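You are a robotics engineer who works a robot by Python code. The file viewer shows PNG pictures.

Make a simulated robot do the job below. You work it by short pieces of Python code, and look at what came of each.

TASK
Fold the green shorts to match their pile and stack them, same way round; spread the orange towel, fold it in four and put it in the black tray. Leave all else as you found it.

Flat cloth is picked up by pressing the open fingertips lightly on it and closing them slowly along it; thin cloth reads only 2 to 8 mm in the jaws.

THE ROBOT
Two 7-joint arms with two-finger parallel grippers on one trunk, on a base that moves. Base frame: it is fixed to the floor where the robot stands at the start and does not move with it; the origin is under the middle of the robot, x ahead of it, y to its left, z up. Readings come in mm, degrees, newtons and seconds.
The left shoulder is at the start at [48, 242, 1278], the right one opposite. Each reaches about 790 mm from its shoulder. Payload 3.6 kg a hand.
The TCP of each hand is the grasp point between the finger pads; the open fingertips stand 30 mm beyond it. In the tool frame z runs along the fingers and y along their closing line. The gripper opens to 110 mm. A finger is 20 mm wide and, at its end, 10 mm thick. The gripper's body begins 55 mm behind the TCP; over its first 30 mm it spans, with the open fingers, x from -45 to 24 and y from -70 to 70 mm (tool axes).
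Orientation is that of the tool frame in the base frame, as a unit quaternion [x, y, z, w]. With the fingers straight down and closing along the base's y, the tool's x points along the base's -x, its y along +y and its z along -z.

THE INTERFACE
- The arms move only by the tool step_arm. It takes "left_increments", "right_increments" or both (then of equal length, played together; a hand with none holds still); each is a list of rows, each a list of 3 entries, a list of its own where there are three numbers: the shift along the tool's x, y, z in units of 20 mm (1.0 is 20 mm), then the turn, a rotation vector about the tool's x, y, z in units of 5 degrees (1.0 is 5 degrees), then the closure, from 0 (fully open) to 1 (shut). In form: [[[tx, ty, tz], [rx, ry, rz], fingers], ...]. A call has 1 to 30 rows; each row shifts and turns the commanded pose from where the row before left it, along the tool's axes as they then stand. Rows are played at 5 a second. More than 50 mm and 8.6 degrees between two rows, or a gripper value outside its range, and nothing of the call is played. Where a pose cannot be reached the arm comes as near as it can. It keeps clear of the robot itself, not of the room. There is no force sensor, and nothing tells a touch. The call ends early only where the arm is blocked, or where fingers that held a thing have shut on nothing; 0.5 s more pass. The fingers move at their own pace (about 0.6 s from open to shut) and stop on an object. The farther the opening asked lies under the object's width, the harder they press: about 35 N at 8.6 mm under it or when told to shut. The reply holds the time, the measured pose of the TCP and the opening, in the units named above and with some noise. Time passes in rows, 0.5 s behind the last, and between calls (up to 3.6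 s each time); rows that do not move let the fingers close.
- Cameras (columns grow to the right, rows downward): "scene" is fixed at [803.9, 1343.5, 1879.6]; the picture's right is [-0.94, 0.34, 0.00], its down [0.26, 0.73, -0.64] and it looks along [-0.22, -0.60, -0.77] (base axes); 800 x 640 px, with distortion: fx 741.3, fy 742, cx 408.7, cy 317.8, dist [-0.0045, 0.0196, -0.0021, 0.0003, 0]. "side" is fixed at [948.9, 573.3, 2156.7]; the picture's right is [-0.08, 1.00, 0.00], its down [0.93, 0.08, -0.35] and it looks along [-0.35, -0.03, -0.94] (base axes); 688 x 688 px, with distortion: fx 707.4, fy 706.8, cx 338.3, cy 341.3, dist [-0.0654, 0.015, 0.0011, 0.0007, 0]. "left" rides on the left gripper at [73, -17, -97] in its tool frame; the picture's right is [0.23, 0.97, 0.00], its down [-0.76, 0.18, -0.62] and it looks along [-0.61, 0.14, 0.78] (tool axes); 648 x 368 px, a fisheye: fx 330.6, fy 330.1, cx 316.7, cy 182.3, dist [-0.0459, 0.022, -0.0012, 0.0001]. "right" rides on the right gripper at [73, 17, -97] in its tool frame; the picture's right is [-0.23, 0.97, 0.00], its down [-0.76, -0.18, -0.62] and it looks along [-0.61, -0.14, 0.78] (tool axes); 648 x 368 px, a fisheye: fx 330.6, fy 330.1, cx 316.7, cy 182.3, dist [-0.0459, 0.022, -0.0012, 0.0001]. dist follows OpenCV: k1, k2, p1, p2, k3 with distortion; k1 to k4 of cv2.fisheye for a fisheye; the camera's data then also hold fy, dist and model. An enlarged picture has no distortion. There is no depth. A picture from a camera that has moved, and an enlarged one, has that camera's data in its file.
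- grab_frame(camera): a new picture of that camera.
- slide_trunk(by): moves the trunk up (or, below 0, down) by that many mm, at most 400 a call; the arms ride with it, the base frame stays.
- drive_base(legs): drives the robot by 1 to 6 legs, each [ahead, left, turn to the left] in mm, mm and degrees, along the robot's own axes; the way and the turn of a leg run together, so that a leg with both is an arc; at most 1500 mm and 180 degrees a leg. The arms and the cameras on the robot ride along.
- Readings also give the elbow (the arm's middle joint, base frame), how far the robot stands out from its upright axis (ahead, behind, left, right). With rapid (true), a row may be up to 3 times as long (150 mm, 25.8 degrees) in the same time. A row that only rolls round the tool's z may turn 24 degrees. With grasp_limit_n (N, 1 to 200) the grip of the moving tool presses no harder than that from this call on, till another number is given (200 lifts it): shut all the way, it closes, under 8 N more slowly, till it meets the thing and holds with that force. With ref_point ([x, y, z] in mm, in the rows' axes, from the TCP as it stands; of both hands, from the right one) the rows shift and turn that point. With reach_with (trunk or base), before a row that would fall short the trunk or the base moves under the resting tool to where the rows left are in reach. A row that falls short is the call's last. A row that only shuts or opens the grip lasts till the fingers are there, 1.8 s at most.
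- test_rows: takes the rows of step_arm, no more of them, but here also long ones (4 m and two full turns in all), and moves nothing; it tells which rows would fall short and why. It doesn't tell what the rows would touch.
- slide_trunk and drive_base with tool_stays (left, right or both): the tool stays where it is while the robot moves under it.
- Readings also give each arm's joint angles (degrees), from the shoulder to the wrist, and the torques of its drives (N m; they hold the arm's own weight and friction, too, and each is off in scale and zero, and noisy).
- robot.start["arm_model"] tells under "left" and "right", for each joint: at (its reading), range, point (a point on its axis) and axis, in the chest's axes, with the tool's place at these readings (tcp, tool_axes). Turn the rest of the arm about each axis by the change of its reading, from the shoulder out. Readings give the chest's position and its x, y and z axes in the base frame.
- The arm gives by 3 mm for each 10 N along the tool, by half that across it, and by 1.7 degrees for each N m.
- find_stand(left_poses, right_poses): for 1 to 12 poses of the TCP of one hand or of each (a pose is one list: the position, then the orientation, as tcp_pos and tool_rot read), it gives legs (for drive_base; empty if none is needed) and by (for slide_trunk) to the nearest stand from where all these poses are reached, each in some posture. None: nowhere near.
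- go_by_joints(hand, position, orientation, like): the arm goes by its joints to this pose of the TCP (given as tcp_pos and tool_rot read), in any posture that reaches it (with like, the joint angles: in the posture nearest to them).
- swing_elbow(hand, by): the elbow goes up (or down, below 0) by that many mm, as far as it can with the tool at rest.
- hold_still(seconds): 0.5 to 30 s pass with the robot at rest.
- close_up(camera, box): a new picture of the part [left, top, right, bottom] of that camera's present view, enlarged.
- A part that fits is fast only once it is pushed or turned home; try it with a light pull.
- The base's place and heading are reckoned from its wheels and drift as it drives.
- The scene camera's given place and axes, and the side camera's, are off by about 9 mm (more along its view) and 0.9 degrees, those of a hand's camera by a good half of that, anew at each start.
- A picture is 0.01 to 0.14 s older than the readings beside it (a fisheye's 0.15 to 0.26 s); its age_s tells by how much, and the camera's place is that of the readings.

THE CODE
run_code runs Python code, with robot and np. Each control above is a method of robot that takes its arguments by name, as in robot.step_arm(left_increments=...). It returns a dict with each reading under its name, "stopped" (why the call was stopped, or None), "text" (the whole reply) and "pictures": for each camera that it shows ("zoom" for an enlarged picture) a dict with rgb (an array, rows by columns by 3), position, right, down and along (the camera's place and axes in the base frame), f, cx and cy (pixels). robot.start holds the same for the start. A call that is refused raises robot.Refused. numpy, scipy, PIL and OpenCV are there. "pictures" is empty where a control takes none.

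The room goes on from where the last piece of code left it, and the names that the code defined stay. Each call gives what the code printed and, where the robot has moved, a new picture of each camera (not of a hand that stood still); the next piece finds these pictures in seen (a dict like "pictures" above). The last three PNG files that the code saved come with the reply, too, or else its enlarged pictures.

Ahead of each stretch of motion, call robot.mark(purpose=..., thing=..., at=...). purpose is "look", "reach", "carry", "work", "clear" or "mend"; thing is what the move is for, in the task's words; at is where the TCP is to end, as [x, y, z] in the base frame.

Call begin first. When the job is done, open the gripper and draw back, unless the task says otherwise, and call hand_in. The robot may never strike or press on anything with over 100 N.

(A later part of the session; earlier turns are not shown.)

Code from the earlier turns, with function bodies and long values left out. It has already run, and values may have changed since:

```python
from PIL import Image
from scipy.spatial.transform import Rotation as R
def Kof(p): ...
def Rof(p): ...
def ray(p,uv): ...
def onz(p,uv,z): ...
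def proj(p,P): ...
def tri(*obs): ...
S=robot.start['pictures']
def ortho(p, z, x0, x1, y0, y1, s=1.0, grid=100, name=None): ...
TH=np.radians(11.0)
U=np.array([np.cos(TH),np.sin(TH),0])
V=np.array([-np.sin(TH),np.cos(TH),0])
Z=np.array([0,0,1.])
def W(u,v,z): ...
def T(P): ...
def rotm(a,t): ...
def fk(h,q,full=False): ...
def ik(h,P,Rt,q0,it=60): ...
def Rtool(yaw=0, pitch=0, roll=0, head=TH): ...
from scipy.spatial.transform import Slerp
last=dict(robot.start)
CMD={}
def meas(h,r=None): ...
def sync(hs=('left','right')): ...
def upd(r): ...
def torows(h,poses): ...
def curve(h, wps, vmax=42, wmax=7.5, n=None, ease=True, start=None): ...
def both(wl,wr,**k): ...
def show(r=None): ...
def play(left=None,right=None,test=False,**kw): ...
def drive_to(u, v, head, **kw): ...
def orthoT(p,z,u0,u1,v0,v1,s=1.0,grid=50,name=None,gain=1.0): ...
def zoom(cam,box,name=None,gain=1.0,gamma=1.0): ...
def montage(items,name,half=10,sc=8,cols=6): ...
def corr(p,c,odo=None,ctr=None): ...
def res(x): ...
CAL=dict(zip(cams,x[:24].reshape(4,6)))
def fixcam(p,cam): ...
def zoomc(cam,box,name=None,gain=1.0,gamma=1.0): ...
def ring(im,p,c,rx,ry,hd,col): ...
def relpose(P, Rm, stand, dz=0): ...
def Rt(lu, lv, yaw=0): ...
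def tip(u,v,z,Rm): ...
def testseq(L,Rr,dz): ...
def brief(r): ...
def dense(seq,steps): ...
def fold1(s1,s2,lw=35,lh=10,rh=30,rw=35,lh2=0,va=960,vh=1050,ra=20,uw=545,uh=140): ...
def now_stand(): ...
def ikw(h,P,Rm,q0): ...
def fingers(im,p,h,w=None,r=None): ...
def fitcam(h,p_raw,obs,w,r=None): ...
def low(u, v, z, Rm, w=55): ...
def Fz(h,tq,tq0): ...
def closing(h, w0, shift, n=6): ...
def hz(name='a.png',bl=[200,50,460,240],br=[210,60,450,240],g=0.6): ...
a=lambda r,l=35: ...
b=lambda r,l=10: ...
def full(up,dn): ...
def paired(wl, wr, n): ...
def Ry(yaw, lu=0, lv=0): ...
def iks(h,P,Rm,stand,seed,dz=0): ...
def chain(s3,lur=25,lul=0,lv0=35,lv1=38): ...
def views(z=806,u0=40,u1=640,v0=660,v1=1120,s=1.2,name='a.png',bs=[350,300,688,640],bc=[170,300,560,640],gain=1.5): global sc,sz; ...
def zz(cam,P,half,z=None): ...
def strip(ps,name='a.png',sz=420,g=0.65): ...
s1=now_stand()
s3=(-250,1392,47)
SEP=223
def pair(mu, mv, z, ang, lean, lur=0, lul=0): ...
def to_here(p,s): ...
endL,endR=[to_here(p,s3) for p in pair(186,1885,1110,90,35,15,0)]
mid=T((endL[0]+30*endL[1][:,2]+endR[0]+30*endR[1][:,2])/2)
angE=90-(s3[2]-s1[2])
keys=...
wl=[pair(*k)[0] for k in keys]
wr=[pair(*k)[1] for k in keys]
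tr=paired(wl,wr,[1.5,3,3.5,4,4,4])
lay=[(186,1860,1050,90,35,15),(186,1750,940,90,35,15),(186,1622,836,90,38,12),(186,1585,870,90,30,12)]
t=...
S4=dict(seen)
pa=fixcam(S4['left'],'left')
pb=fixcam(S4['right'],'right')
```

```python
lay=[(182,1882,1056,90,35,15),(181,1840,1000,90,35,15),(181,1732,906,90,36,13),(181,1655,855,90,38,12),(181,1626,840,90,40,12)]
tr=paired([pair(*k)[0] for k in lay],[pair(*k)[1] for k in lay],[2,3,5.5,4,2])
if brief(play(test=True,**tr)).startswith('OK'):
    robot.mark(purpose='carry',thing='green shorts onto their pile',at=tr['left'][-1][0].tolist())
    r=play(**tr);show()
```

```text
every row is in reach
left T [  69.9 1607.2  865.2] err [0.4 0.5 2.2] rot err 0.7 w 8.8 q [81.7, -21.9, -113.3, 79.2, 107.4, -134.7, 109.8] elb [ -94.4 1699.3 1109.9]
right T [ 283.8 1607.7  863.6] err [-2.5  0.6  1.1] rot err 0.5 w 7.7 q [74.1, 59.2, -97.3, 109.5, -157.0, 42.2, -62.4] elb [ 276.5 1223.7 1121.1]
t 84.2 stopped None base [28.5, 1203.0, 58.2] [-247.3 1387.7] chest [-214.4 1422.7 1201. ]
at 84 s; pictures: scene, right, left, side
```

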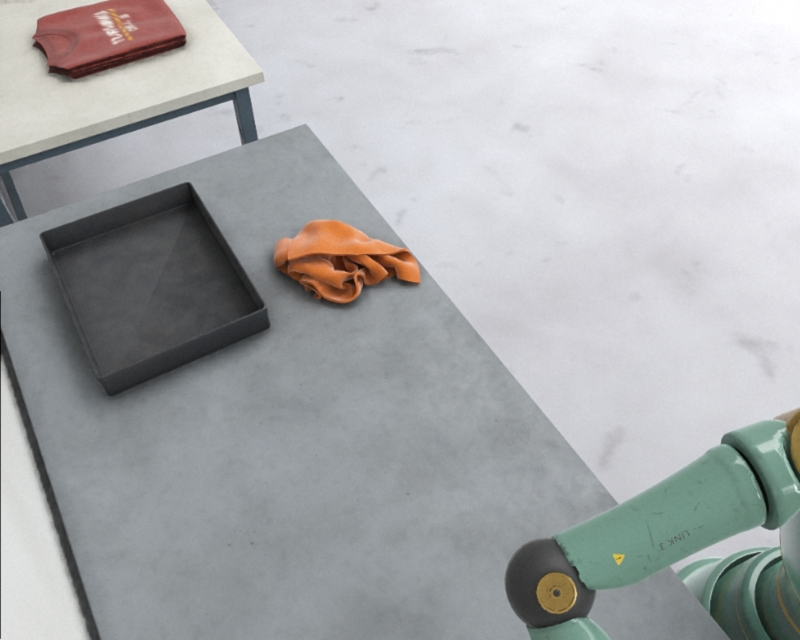

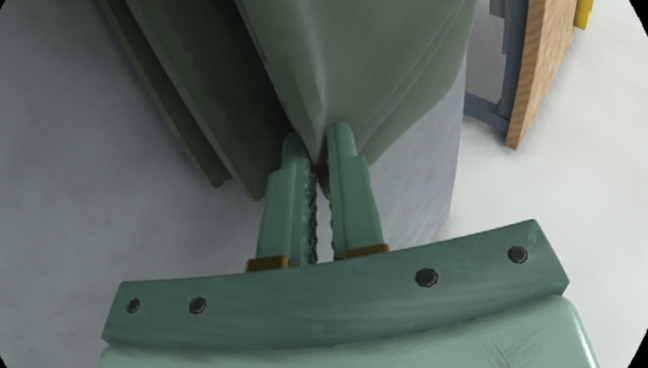

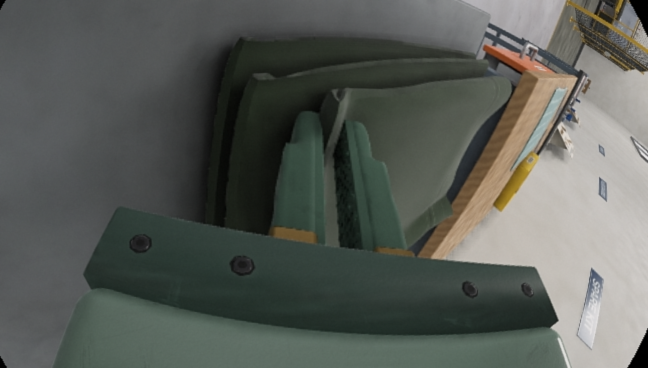

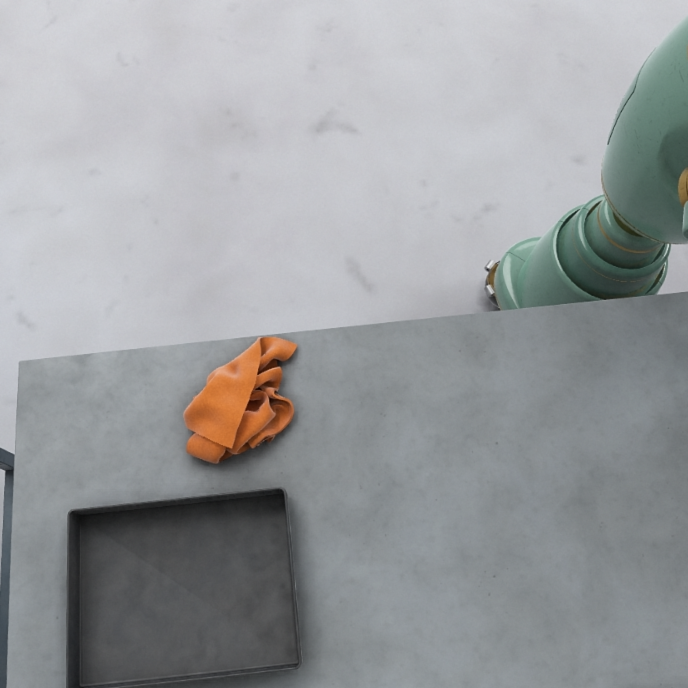

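```python
S5=dict(seen)
a_=zoomc('left',[200,10,530,280]);b_=zoomc('right',[150,0,480,260])
strip([a_,b_],'a.png',620,0.55)
pa=fixcam(S5['left'],'left');pb=fixcam(S5['right'],'right')
for z in (824,830): print(z,'pile top near corner',T(onz(pa,(252,76),z)),'far corner',T(onz(pb,(256,202),z)))
print('waist near',T(onz(pa,(510,80),840)))
```

```text
824 pile top near corner [  45.1 1594.1  824. ] far corner [ 309.8 1590.8  824. ]
830 pile top near corner [  42.2 1590.1  830. ] far corner [ 303.1 1589.5  830. ]
waist near [  47.6 1912.5  840. ]
at 84 s; pictures: a.png
```

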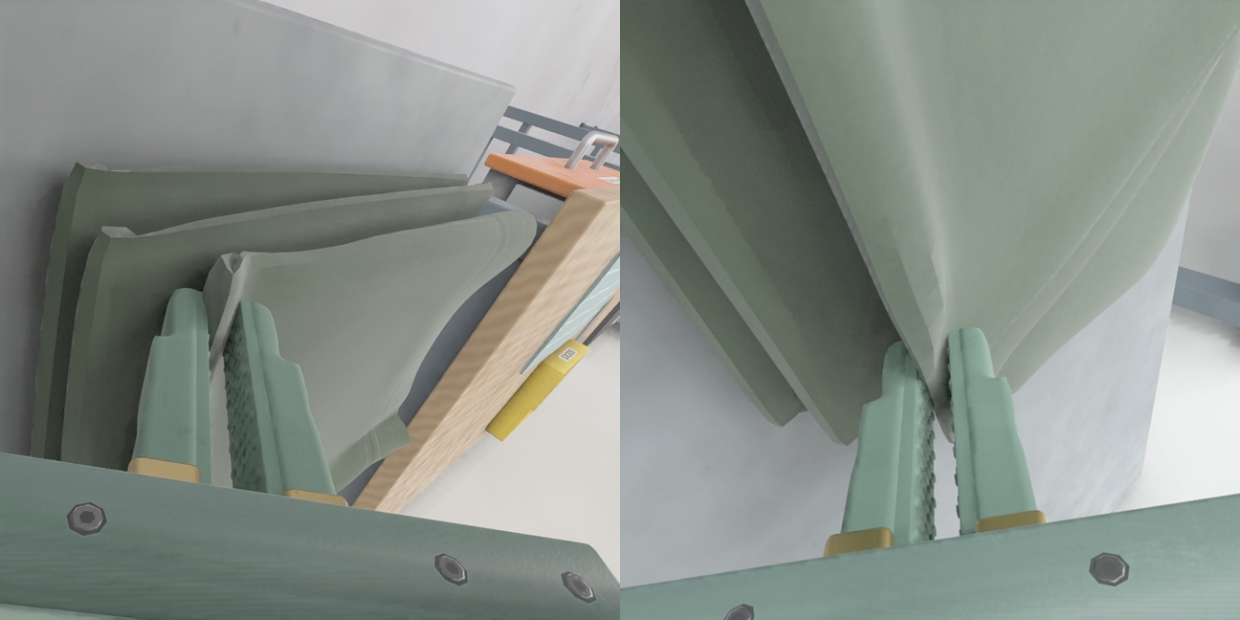

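```python
def pg(k,g): 
    l,r_=pair(*k);return (l[0],l[1],g),(r_[0],r_[1],g)
ks=[((181,1621,848,90,40,12),1-26/110),((181,1602,856,90,35,12),1-28/110),((181,1580,868,90,28,12),1-30/110)]
wl=[pg(*k)[0] for k in ks];wr=[pg(*k)[1] for k in ks]
wl+=[(tip(60,1620,950,Ry(0,5,20)),Ry(0,5,20),0.3),(tip(50,1700,1040,Ry(0,5,5)),Ry(0,5,5),0.0)]
wr+=[(tip(290,1590,920,Ry(0,5,25)),Ry(0,5,25),0.5),(tip(290,1640,970,Ry(10,0,25)),Ry(10,0,25),0.5)]
tr=paired(wl,wr,[2,1.5,1.5,3,3.5])
if brief(play(test=True,**tr)).startswith('OK'):
    robot.mark(purpose='clear',thing='green shorts on their pile',at=tr['left'][-1][0].tolist())
    r=play(**tr);show()
    a_=zoomc('left',[150,0,500,260]);b_=zoomc('right',[180,0,530,200])
    strip([a_,b_],'a.png',620,0.55)
```

```text
every row is in reach
left T [  46.8 1697.  1070.7] err [-0.6 -0.4  0.9] rot err 0.3 w 110.0 q [94.7, 11.5, -75.5, 103.1, 130.3, -131.0, 89.3] elb [-191.9 1852.6 1188.8]
right T [ 289.7 1627.4  997.7] err [-0.3  0.1  0.5] rot err 0.1 w 54.9 q [98.8, 55.0, -96.4, 103.7, -113.0, 70.0, -112.5] elb [ 289.5 1258.8 1199.1]
t 87.5 stopped None base [28.6, 1202.9, 58.2] [-247.2 1387.6] chest [-213.6 1422.3 1200.8]
at 88 s; pictures: scene, right, left, side, a.png
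```

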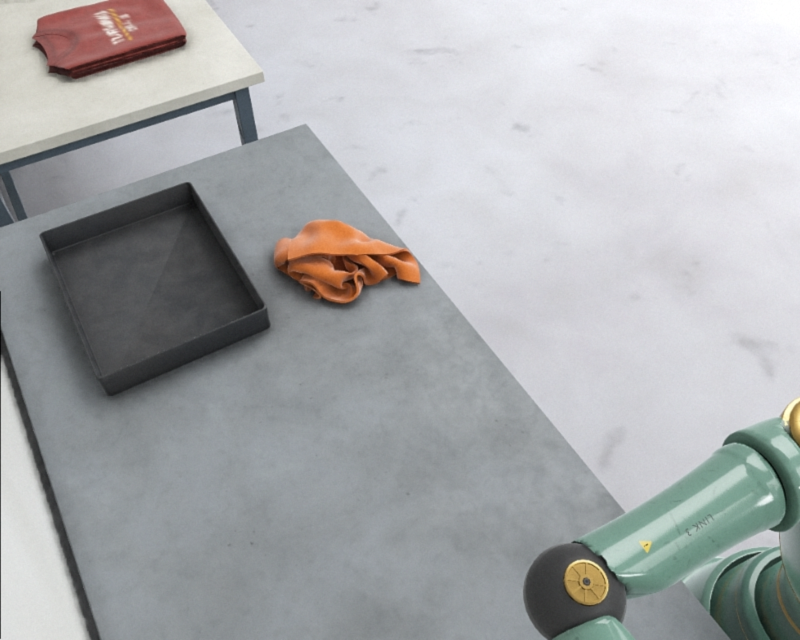

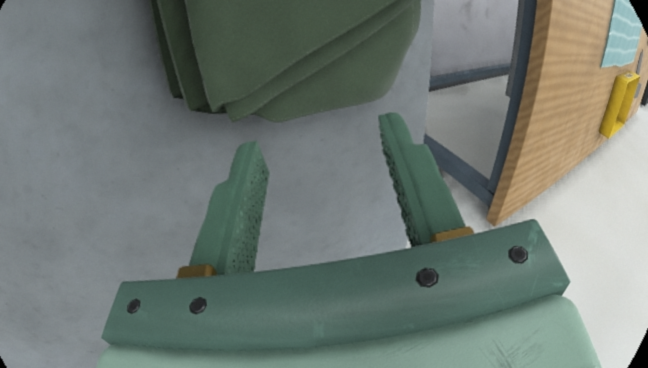

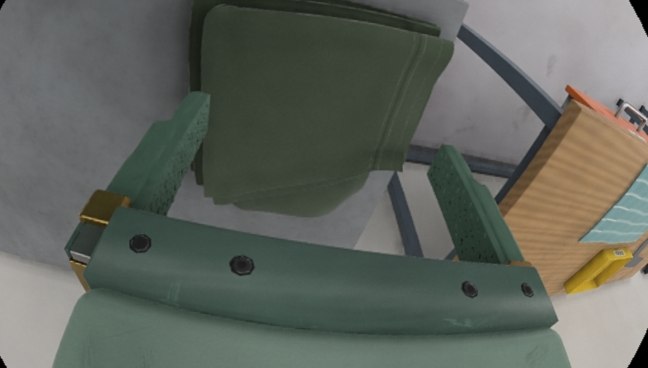

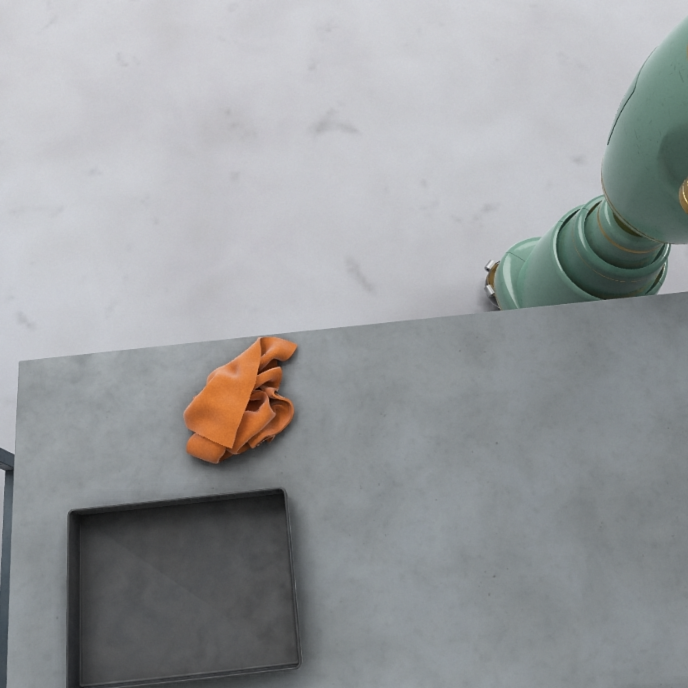

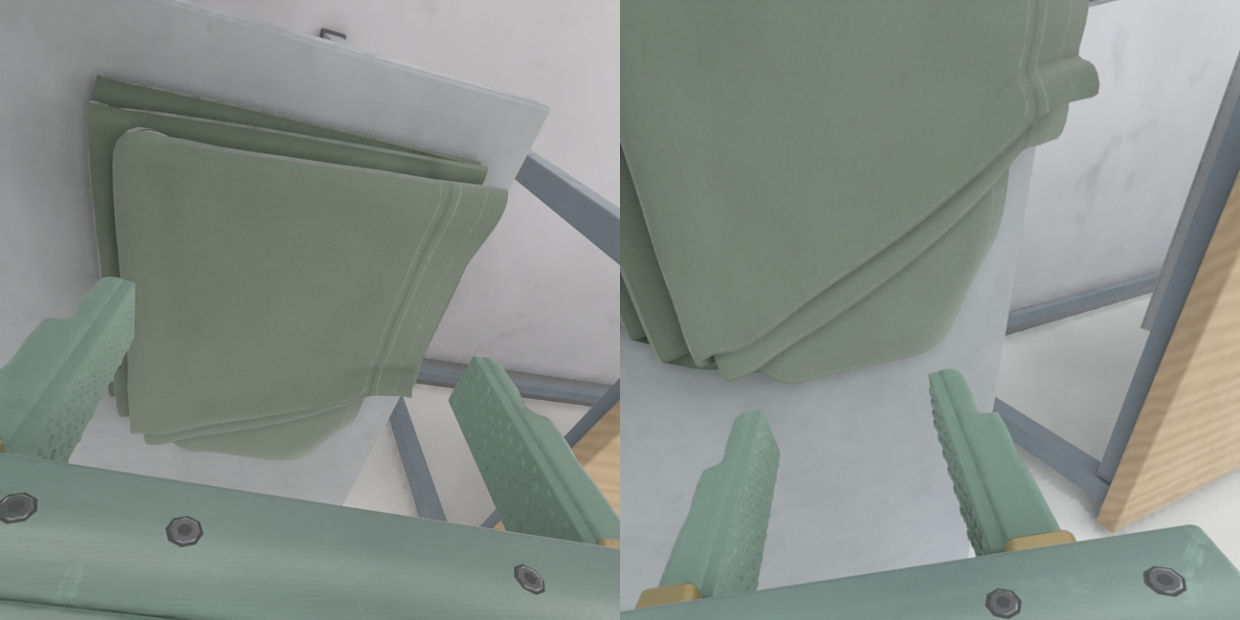

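```python
S6=dict(seen)
Image.fromarray(np.hstack([orthoT(p,843,0,400,1540,1940,1.5,gain=2.0) for p in (a_,b_)])).save('a.png')
k=648/620
for nm,u1,u2 in (('curl tip',(412,396),(1098-620,94)),('fold far top',(131,432),(704-620,362)),('fold far low',(150,443),(727-620,379)),('pile far',(122,416),(665-620,362)),('hem corner',(300,459),(938-620,347))):
    X,e=tri((a_,np.array(u1)*k),(b_,np.array(u2)*k));print(nm,T(X),e)
c_=zoomc('right',[380,0,470,110]);d_=zoomc('left',[340,120,430,220]);e_=zoomc('left',[400,0,490,100])
strip([c_,d_,e_],'b.png',440,0.5)
```

```text
curl tip [ 211.8 1858.2  858.2] [3.6, 3.6]
fold far top [ 309.2 1609.1  854.8] [0.0, 0.0]
fold far low [ 326.2 1623.   849.6] [3.8, 3.8]
pile far [ 316.6 1593.   826.9] [2.5, 2.5]
hem corner [ 358.5 1790.   822. ] [4.4, 4.4]
at 88 s; pictures: a.png, b.png
```

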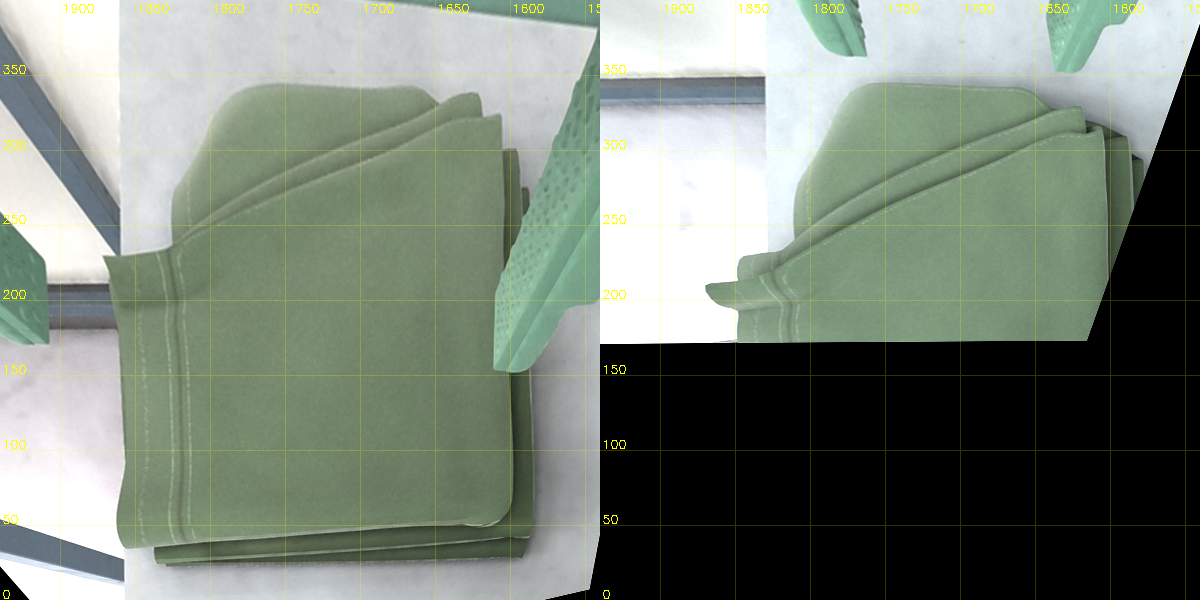

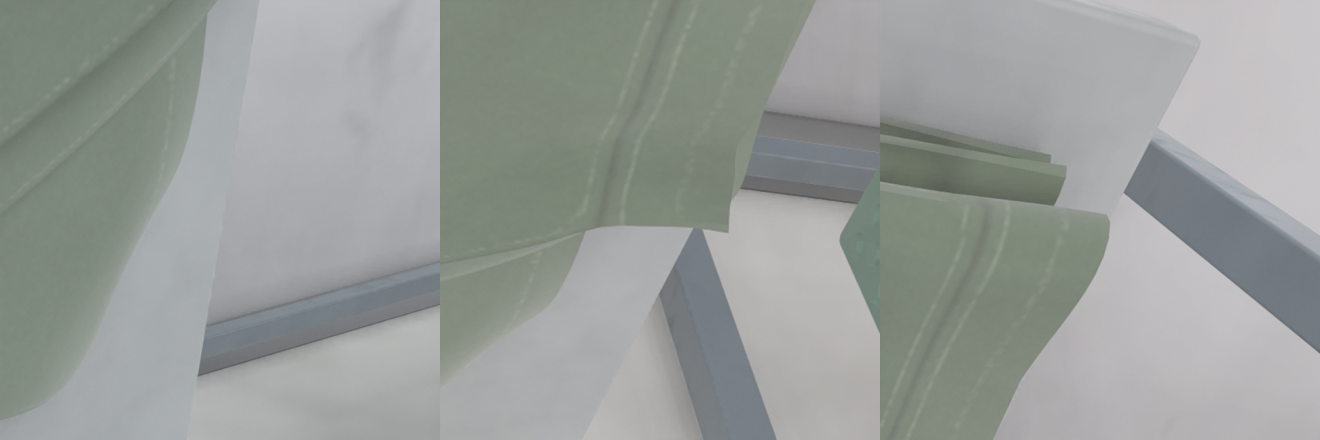

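```python
def campose(h,P,Rm):
    y=17 if h=='right' else -17;sg=-1 if h=='right' else 1
    p=dict(S[h]);p['position']=P+Rm@np.array([73,y,-97.]);p['right']=Rm@np.array([sg*.23,.97,0]);p['down']=Rm@np.array([-.76,sg*.18,-.62]);p['along']=Rm@np.array([-.61,sg*.14,.78]);return p
for yaw,lu,lv,u,v,z in ((-90,20,30,385,1830,890),(-110,20,25,380,1810,890),(-130,25,25,390,1810,890),(-100,25,35,400,1850,900),(-120,15,30,365,1835,890)):
    Rm=Ry(yaw,lu,lv);P=tip(u,v,z,Rm);c=campose('right',P,Rm)
    tr=curve('right',[(P,Rm,0.3)]);t=robot.test_rows(right_increments=torows('right',tr))
    print(yaw,T(c['position']),proj(c,W(345,1805,825)),proj(c,W(215,1855,850)),brief(t))
```

```text
-90 [ 357.5 1830.6 1034.9] [256.7 203.3] [ 51.6 211.4] OK every row is in reach
-110 [ 375.  1810.5 1037.4] [277.  178.4] [ 93.3 241.2] OK every row is in reach
-130 [ 390.7 1791.4 1036.3] [297.3 205.5] [148.  311.5] OK every row is in reach
-100 [ 373.  1833.3 1044. ] [275.4 259.4] [ 85.8 295.6] OK every row is in reach
-120 [ 381.6 1814.4 1035.1] [345.5 194. ] [165.3 267.2] OK every row is in reach
at 88 s; pictures: scene, side
```

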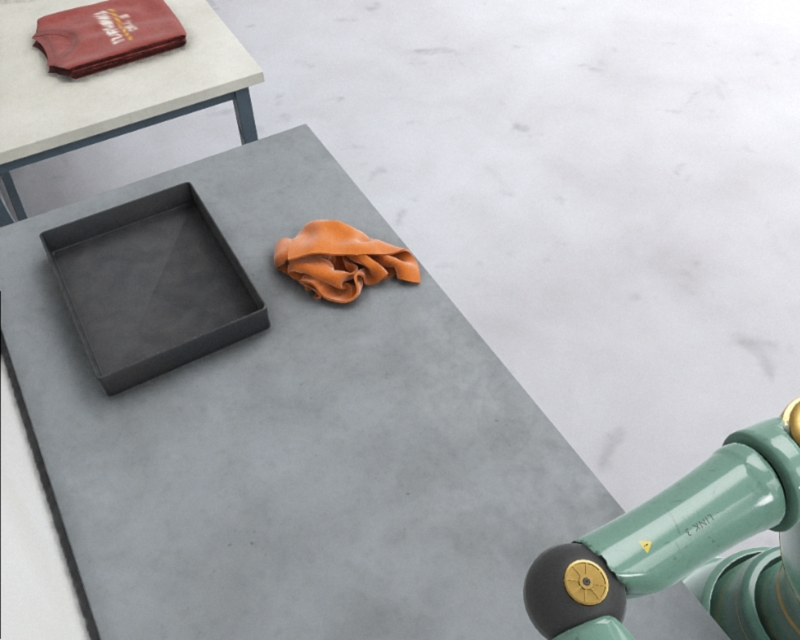

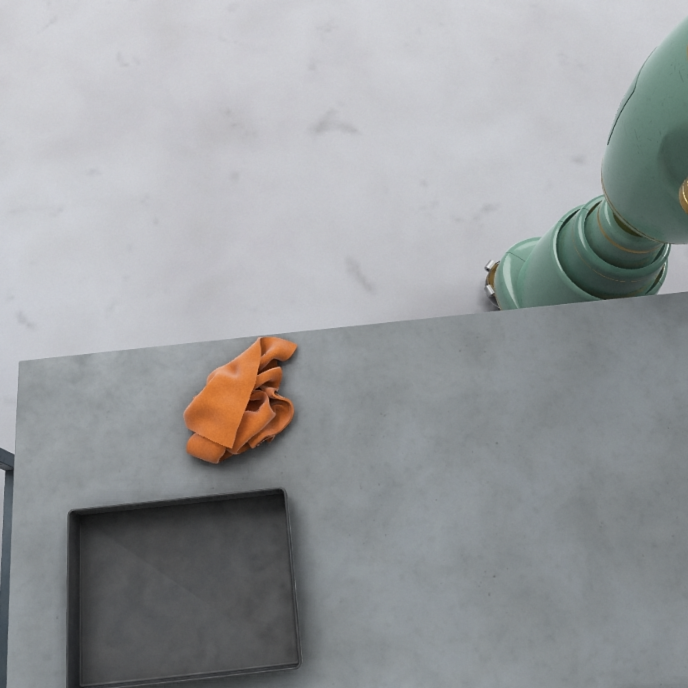

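```python
Rm=Ry(-112,20,27);P=tip(385,1822,885,Rm)
tr=curve('right',[(P,Rm,0.3)])
if brief(play(right=tr,test=True)).startswith('OK'):
    robot.mark(purpose='look',thing='green shorts, outer hem corner on the pile',at=P.tolist())
    r=play(right=tr);show()
    c_=zz('right',W(335,1800,825),70);d_=zz('right',W(220,1850,845),60);strip([c_,d_],'a.png',600,0.55)
```

```text
every row is in reach
left T [  47.2 1697.4 1070.2] err [-0.1 -0.   0.4] rot err 0.4 w 110.0 q [94.7, 11.4, -75.5, 103.0, 130.3, -131.0, 89.3] elb [-191.1 1852.5 1189. ]
right T [ 374.2 1808.9  910.7] err [-0.5 -0.3  0.6] rot err 0.3 w 75.8 q [81.4, 14.3, -80.0, 44.0, -138.9, 62.5, 2.9] elb [ 215.1 1457.7 1115. ]
t 91.6 stopped None base [28.6, 1202.9, 58.2] [-247.2 1387.6] chest [-213.7 1422.6 1200.5]
at 92 s; pictures: scene, right, side, a.png
```

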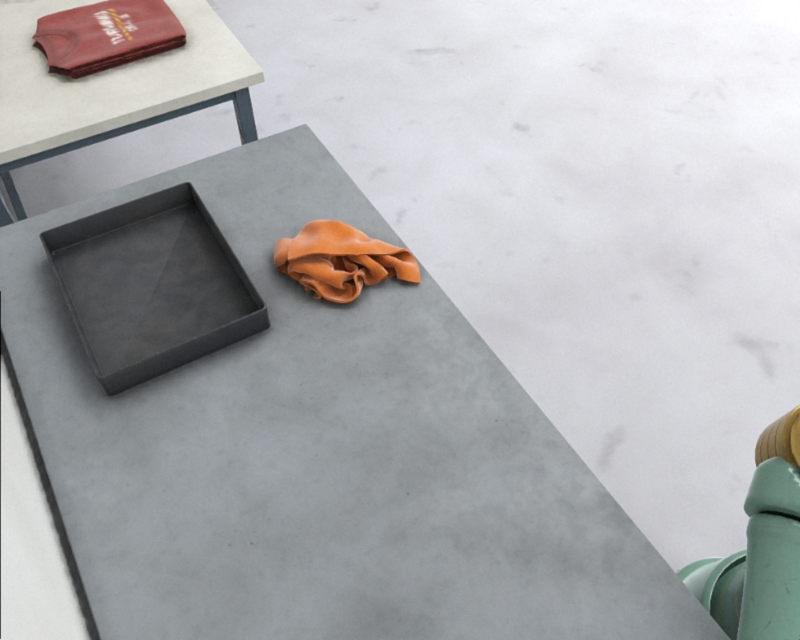

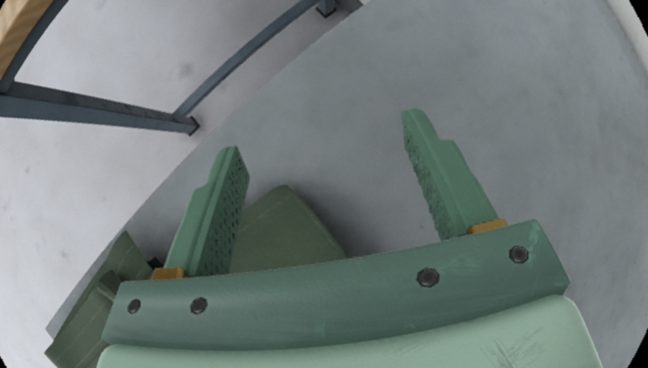

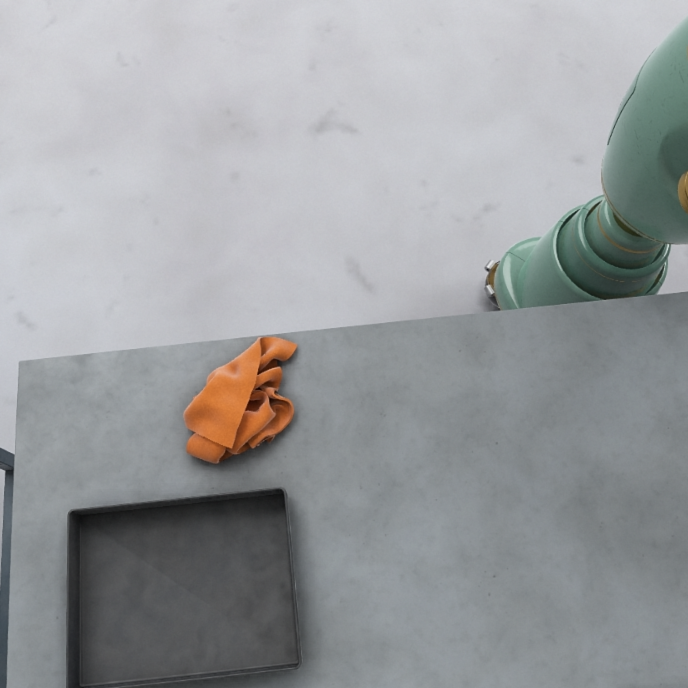

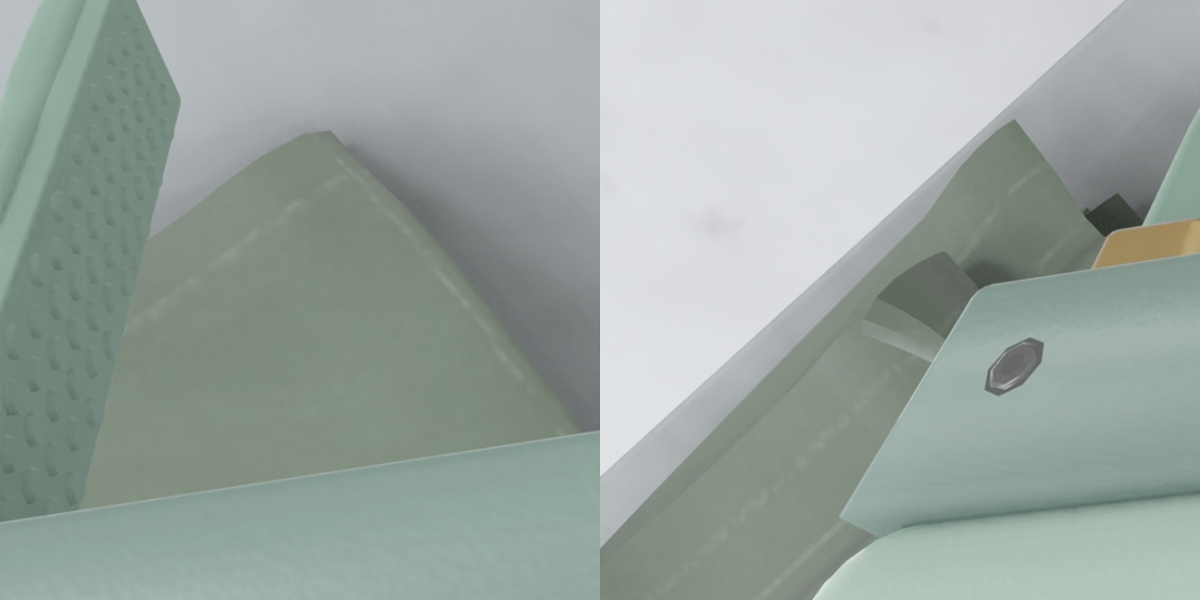

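```python
k2=648/600
l2=zz('left',W(215,1850,850),25);strip([l2,zz('right',W(212,1852,858),22)],'a.png',560,0.5)
X,e=tri((a_,np.array((412,396))*k),(d_,np.array((346,253))*k2),(b_,np.array((1098-620,94))*k));print('curl tip',T(X),e)
X,e=tri((d_,np.array((416,120))*k2),(b_,np.array((1060-620,135))*k));print('lower waist corner',T(X),e)
print('hem corner',T(onz(c_,np.array((328,131))*k2,808)))
```

```text
curl tip [ 215.3 1858.4  853. ] [6.1, 7.6, 4.9]
lower waist corner [ 230.3 1873.2  817.7] [0.5, 0.5]
hem corner [ 350.6 1817.4  808. ]
at 92 s; pictures: a.png
```

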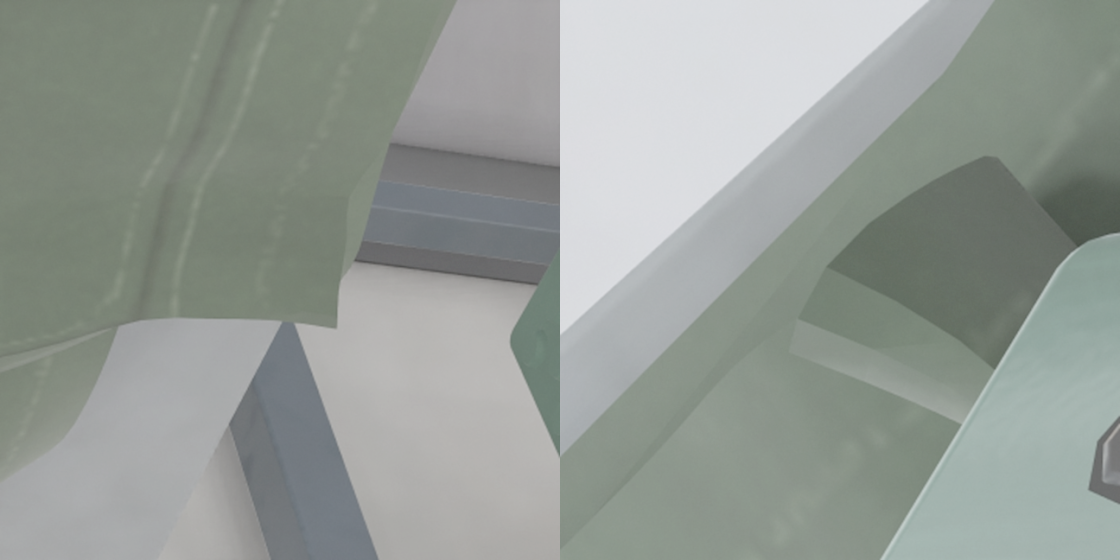

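```python
ts=zoomc('side',[172,325,312,470],'a.png',1.05,0.85);tc=zoomc('scene',[265,200,430,320],'b.png',1.05,0.85)
```

```text
at 92 s; pictures: a.png, b.png
```

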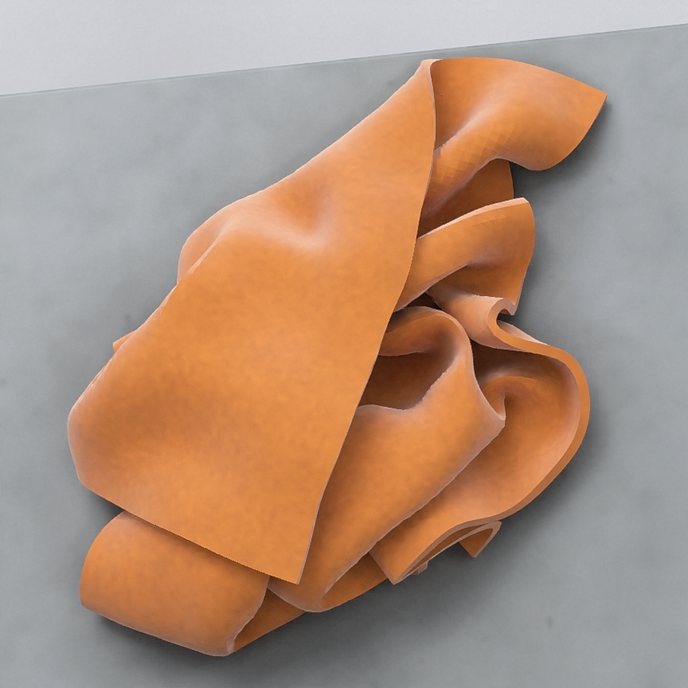

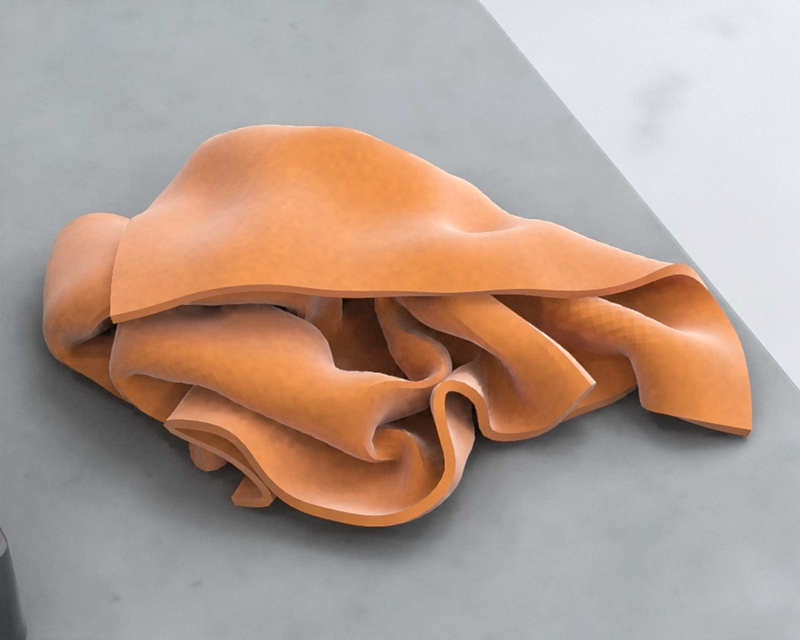

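```python
ODO=np.zeros(3);ts=corr(zoom('side',[172,325,312,470]),CAL['side']);tc=corr(zoom('scene',[265,200,430,320]),CAL['scene'])
for nm,u1,u2 in (('A',(299,582),(112,316)),('B',(606,94),(751,430)),('C',(527,199),(595,383)),('D',(477,556),(233,500)),('turn',(431,61),(680,265))):
    X,e=tri((ts,u1),(tc,u2));print(nm,T(X),e)
def polytri(pa,la,pb,lb):
    lb=np.array(lb,float);d=np.concatenate([np.linspace(lb[i],lb[i+1],40) for i in range(len(lb)-1)]);out=[]
    for u in la:
        c=[tri((pa,u),(pb,x)) for x in d];j=int(np.argmin([x[1][0] for x in c]));out.append(c[j][0])
    return np.array(out)
E1=polytri(ts,[(299,582),(322,490),(356,410),(389,320),(417,240),(434,150),(432,65)],tc,[(105,318),(170,298),(230,286),(330,287),(440,290),(580,291),(630,282),(685,264)])
E2=polytri(ts,[(470,58),(530,63),(570,75),(606,94)],tc,[(690,268),(725,315),(745,360),(752,435)])
E=np.r_[E1,E2];print(T(E));print('len',np.linalg.norm(np.diff(E,axis=0),axis=1).sum())
print(T(polytri(ts,[(240,560),(180,535),(120,508)],tc,[(112,316),(113,260),(131,218),(165,180),(200,143)])))
print(T(polytri(ts,[(580,140),(555,167)],tc,[(751,430),(690,418),(645,405),(635,365)])))
Image.fromarray(orthoT(ts,835,-20,320,330,640,2,gain=1.0)).save('a.png')
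for k,(a1,b1) in {'t1':((189,183),(68,511)),'t2':((264,306),(284,490)),'t3':((101,378),(299,665))}.items():
    print(k,T(tri((corr(S['scene'],CAL['scene']),a1),(corr(S['side'],CAL['side']),b1))[0]))
print('t4',T(onz(corr(S['scene'],CAL['scene']),(41,233),860)))
```

```text
A [246.9 432.9 855.1] [0.1, 0.1]
B [ 37.1 569.7 800.9] [0.2, 0.2]
C [ 87.8 533.  822.2] [0.3, 0.3]
D [232.5 499.3 802.7] [0.0, 0.0]
turn [ 25.9 497.7 826.9] [1.8, 1.8]
[[247.  432.9 855.2]
 [212.9 444.9 861.6]
 [181.9 460.3 861.7]
 [144.3 475.  854.1]
 [109.1 487.9 846.2]
 [ 65.9 496.7 832.4]
 [ 25.6 498.1 826.4]
 [ 18.6 513.4 811.6]
 [ 43.9 541.1 864.6]
 [ 30.  555.3 809. ]
 [ 36.5 569.6 798.7]]
len 402.9262089790976
[[236.1 410.7 856.9]
 [221.1 386.1 846.7]
 [203.5 360.1 830.5]]
[[ 60.  557.  809.7]
 [ 71.9 545.5 812.3]]
t1 [331.7 126.9 851.3]
t2 [334.8 522.1 862.4]
t3 [630.  521.2 853.5]
t4 [633.1 132.  860. ]
at 92 s; pictures: a.png
```

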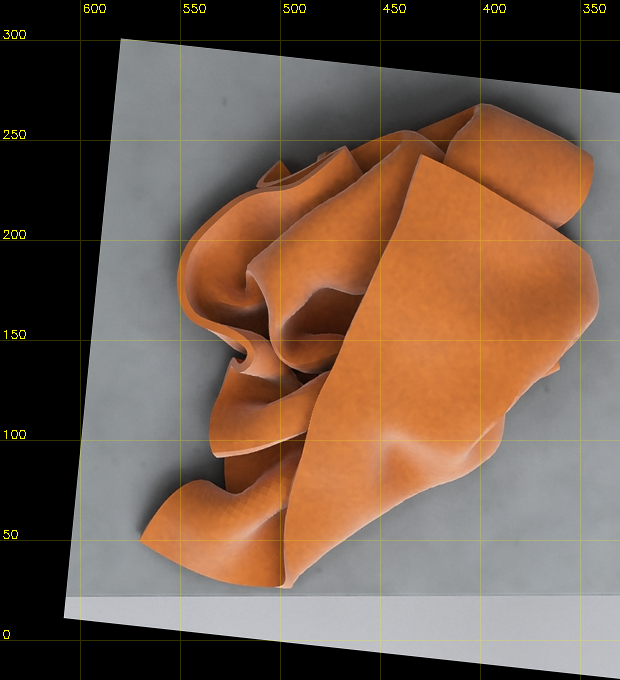

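```python
def Rd(yaw,t,az):
    # hand turned by yaw; fingers tilted by t toward azimuth az (table frame)
    a=np.radians(az);ax=np.cross(-Z,np.cos(a)*U+np.sin(a)*V)
    return R.from_rotvec(np.radians(t)*ax).as_matrix()@Ry(yaw)
RA=Rd(-19.4,50,250.6);RB=Rd(-115,8,335)
print(T(W(0,0,0)+100*RA[:,2]),T(W(0,0,0)+100*RB[:,2]))
gA=(221.5,421,855);gB=(42,549,803)
def towel_chain(s4,ztop=1150,dzs=0):
    PA=tip(*gA,RA);PB=tip(*gB,RB)
    L=[(PA-90*RA[:,2]+25*Z,RA,s4),(PA,RA,s4),(tip(260,470,1000,Rd(-10,45,260)),Rd(-10,45,260),s4),(tip(345,540,ztop,Ry(0,10,-45)),Ry(0,10,-45),s4)]
    Rr=[(PB+100*Z,RB,s4),(PB,RB,s4),(tip(42,560,980,Rd(-60,5,335)),Rd(-60,5,335),s4),(tip(45,540,ztop,Ry(0,0,-35)),Ry(0,0,-35),s4)]
    st=[2,5,6]
    return dense(L,st),dense(Rr,st)
for s4 in ((-280,880,-50),(-240,900,-50),(-230,930,-55),(-250,900,-45),(-220,960,-55)):
    print(s4,brief(testseq(*towel_chain(s4),0)))
```

```text
[-25.4 -72.3 -64.3] [ 12.6  -5.9 -99. ]
(-280, 880, -50) r:row 14 (row 14: joint 7 at its end (1 is at the shoulder); short by 20.0 mm
(-240, 900, -50) r:row 14 (row 14: joint 7 at its end (1 is at the shoulder); short by 11.0 mm
(-230, 930, -55) r:row 14 (row 14: joint 7 at its end (1 is at the shoulder); short by 23.0 mm
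(-250, 900, -45) r:row 14 (row 14: joint 7 at its end (1 is at the shoulder); short by 5.0 mm 
(-220, 960, -55) r:row 14 (row 14: joint 7 at its end (1 is at the shoulder); short by 26.0 mm
at 92 s; pictures: scene, side
```

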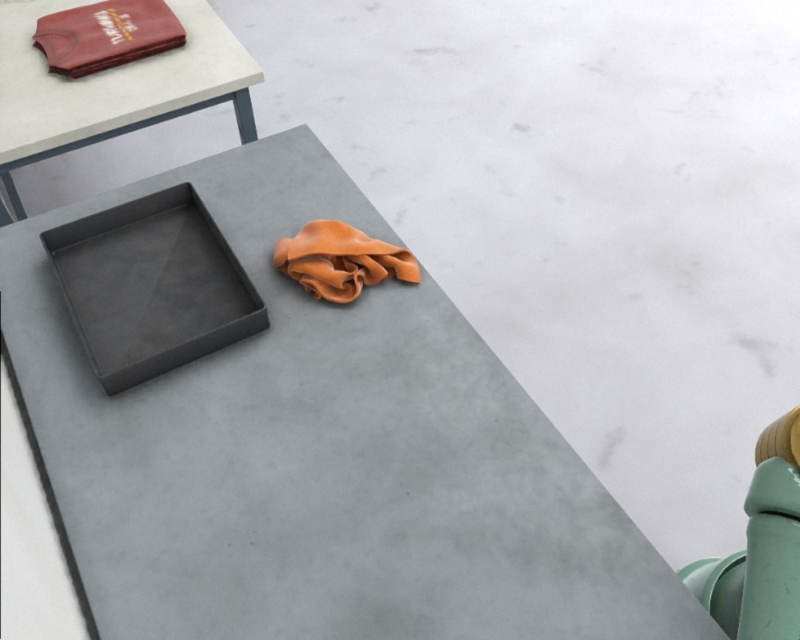

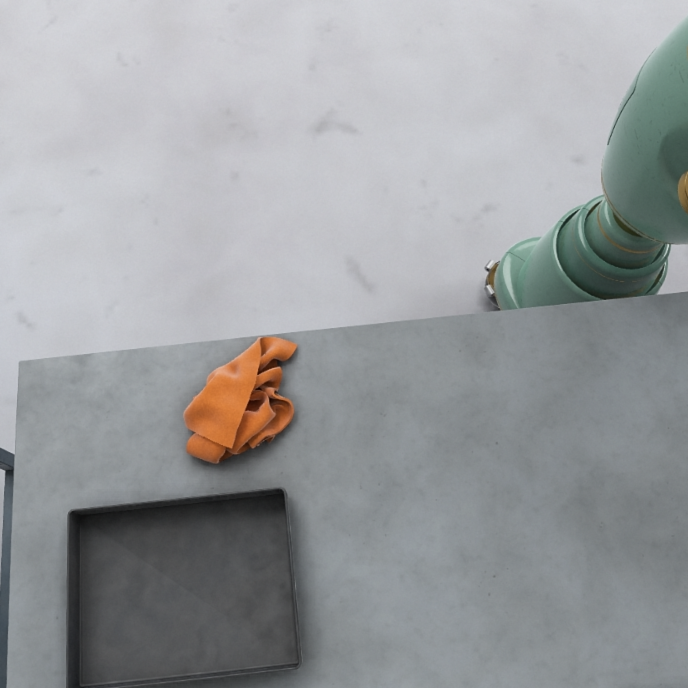

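```python
s4=(-250,890,-43)
PA=tip(*gA,RA);PB=tip(*gB,RB);gO=1-42/110
hl=relpose(PA-85*RA[:,2]+40*Z,RA,s4);hr=relpose(PB+125*Z,RB,s4)
tr=both([(hl[0],hl[1],gO)],[(CMD['right'][0]*0.6+hr[0]*0.4+35*Z,Slerp([0,1],R.from_matrix([CMD['right'][1],hr[1]]))(0.4).as_matrix(),0.45),(hr[0],hr[1],gO)])
print(T(hl[0]),T(hr[0]))
if brief(play(test=True,**tr)).startswith('OK'):
    robot.mark(purpose='reach',thing='orange towel, two neighbouring corners',at=PA.tolist())
    r=play(**tr);show()
    if not r['stopped']:
        x_,y_,hd=last['robot x, y, heading'];s0=now_stand()
        # mid point of the arc, to see that it keeps off the table
        ch=np.hypot(s4[0]-s0[0],s4[1]-s0[1]);print('bulge',ch/2*np.tan(np.radians(abs(s4[2]-s0[2]))/4))
```

```text
[ 137.  1889.7  968.9] [  91.  1677.   957.7]
every row is in reach
left T [ 136.5 1890.1  968.9] err [-0.5  0.4 -0. ] rot err 0.3 w 41.0 q [59.2, 17.6, -38.4, 73.3, 93.7, -79.2, 74.8] elb [-264.  1838.1 1025.9]
right T [  91.4 1675.8  957.9] err [ 0.4 -1.1  0.2] rot err 0.2 w 42.6 q [100.1, 23.4, -101.9, 109.2, -126.1, 90.6, -47.6] elb [ 250.6 1424.4 1203.1]
t 95.2 stopped None base [28.6, 1202.9, 58.2] [-247.2 1387.6] chest [-213.2 1422.8 1199.1]
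bulge 103.30374691355158
at 95 s; pictures: scene, right, left, side
```

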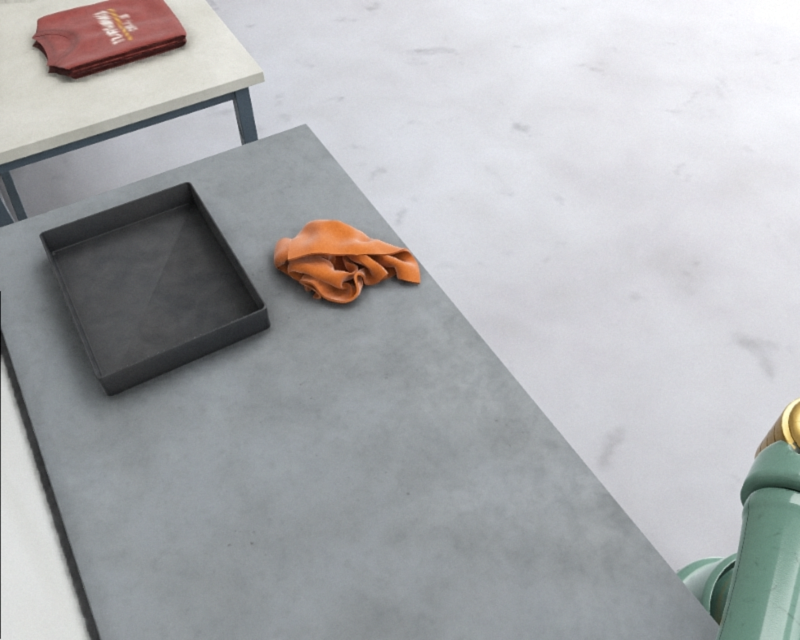

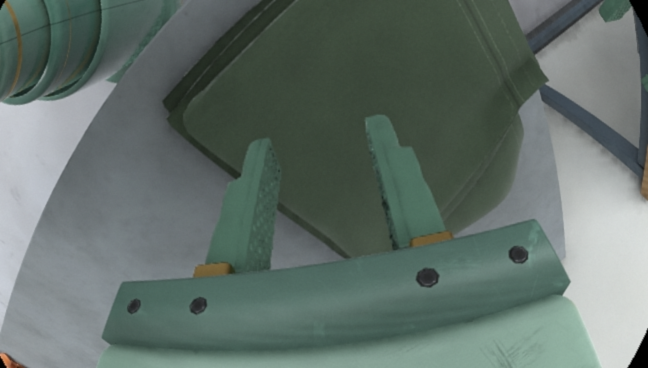

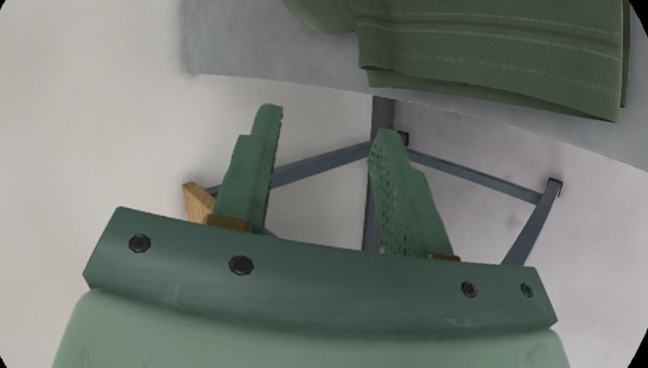

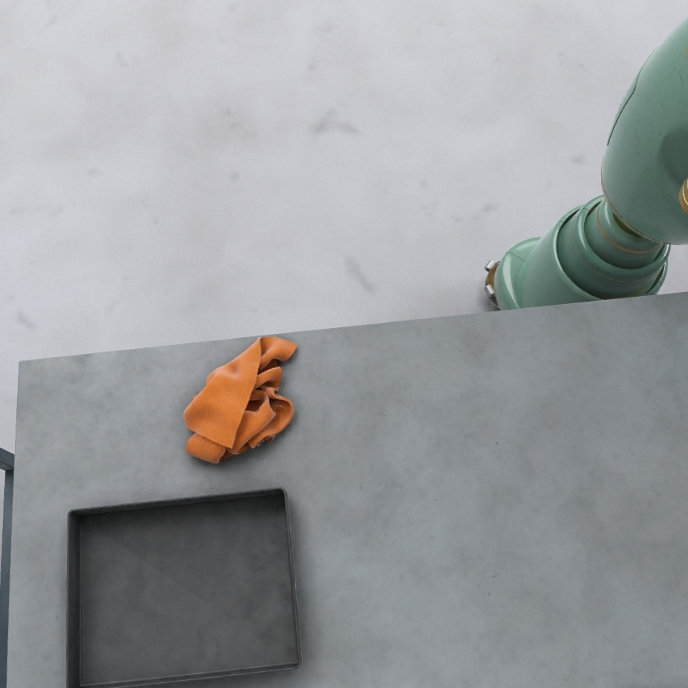

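```python
strip([zoomc('left',[270,0,640,140])],'a.png',520,0.55)
def drive_path(pts,**kw):
    x,y,hd=last['robot x, y, heading'];legs=[]
    for u,v,head in pts:
        G=W(u,v,0);d=G[:2]-[x,y];a=np.radians(hd)
        dl=np.array([d[0]*np.cos(a)+d[1]*np.sin(a),-d[0]*np.sin(a)+d[1]*np.cos(a)])
        dth=np.degrees(TH)+head-hd;t=np.radians(dth)
        if abs(t)>1e-4:
            M=np.array([[np.sin(t),-(1-np.cos(t))],[1-np.cos(t),np.sin(t)]])/t;dl=np.linalg.solve(M,dl)
        legs.append([float(dl[0]),float(dl[1]),float(dth)]);x,y,hd=G[0],G[1],hd+dth
    r=upd(robot.drive_base(legs=legs,**kw));sync();return r
s0=np.array(now_stand());pts=[s0+(np.array(s4)-s0)*k/3 for k in (1,2,3)]
robot.mark(purpose='reach',thing='orange towel, two neighbouring corners',at=(PA-85*RA[:,2]+40*Z).tolist())
r=drive_path(pts);show()
```

```text
left T [267.8 523.7 968.6] err [0. 0. 0.] rot err 0.0 w 41.0 q [59.2, 17.7, -38.4, 73.3, 93.7, -79.2, 74.8] elb [ 205.9  923.7 1026.1]
right T [ 52.6 563.9 957.7] err [0. 0. 0.] rot err 0.0 w 42.6 q [100.1, 23.4, -101.9, 109.1, -126.1, 90.6, -47.5] elb [-194.6  398.3 1202. ]
t 100.3 stopped None base [122.8, 718.6, -30.6] [-247.1  894.2] chest [-207.8  862.3 1199.2]
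at 100 s; pictures: scene, right, left, side, a.png
```

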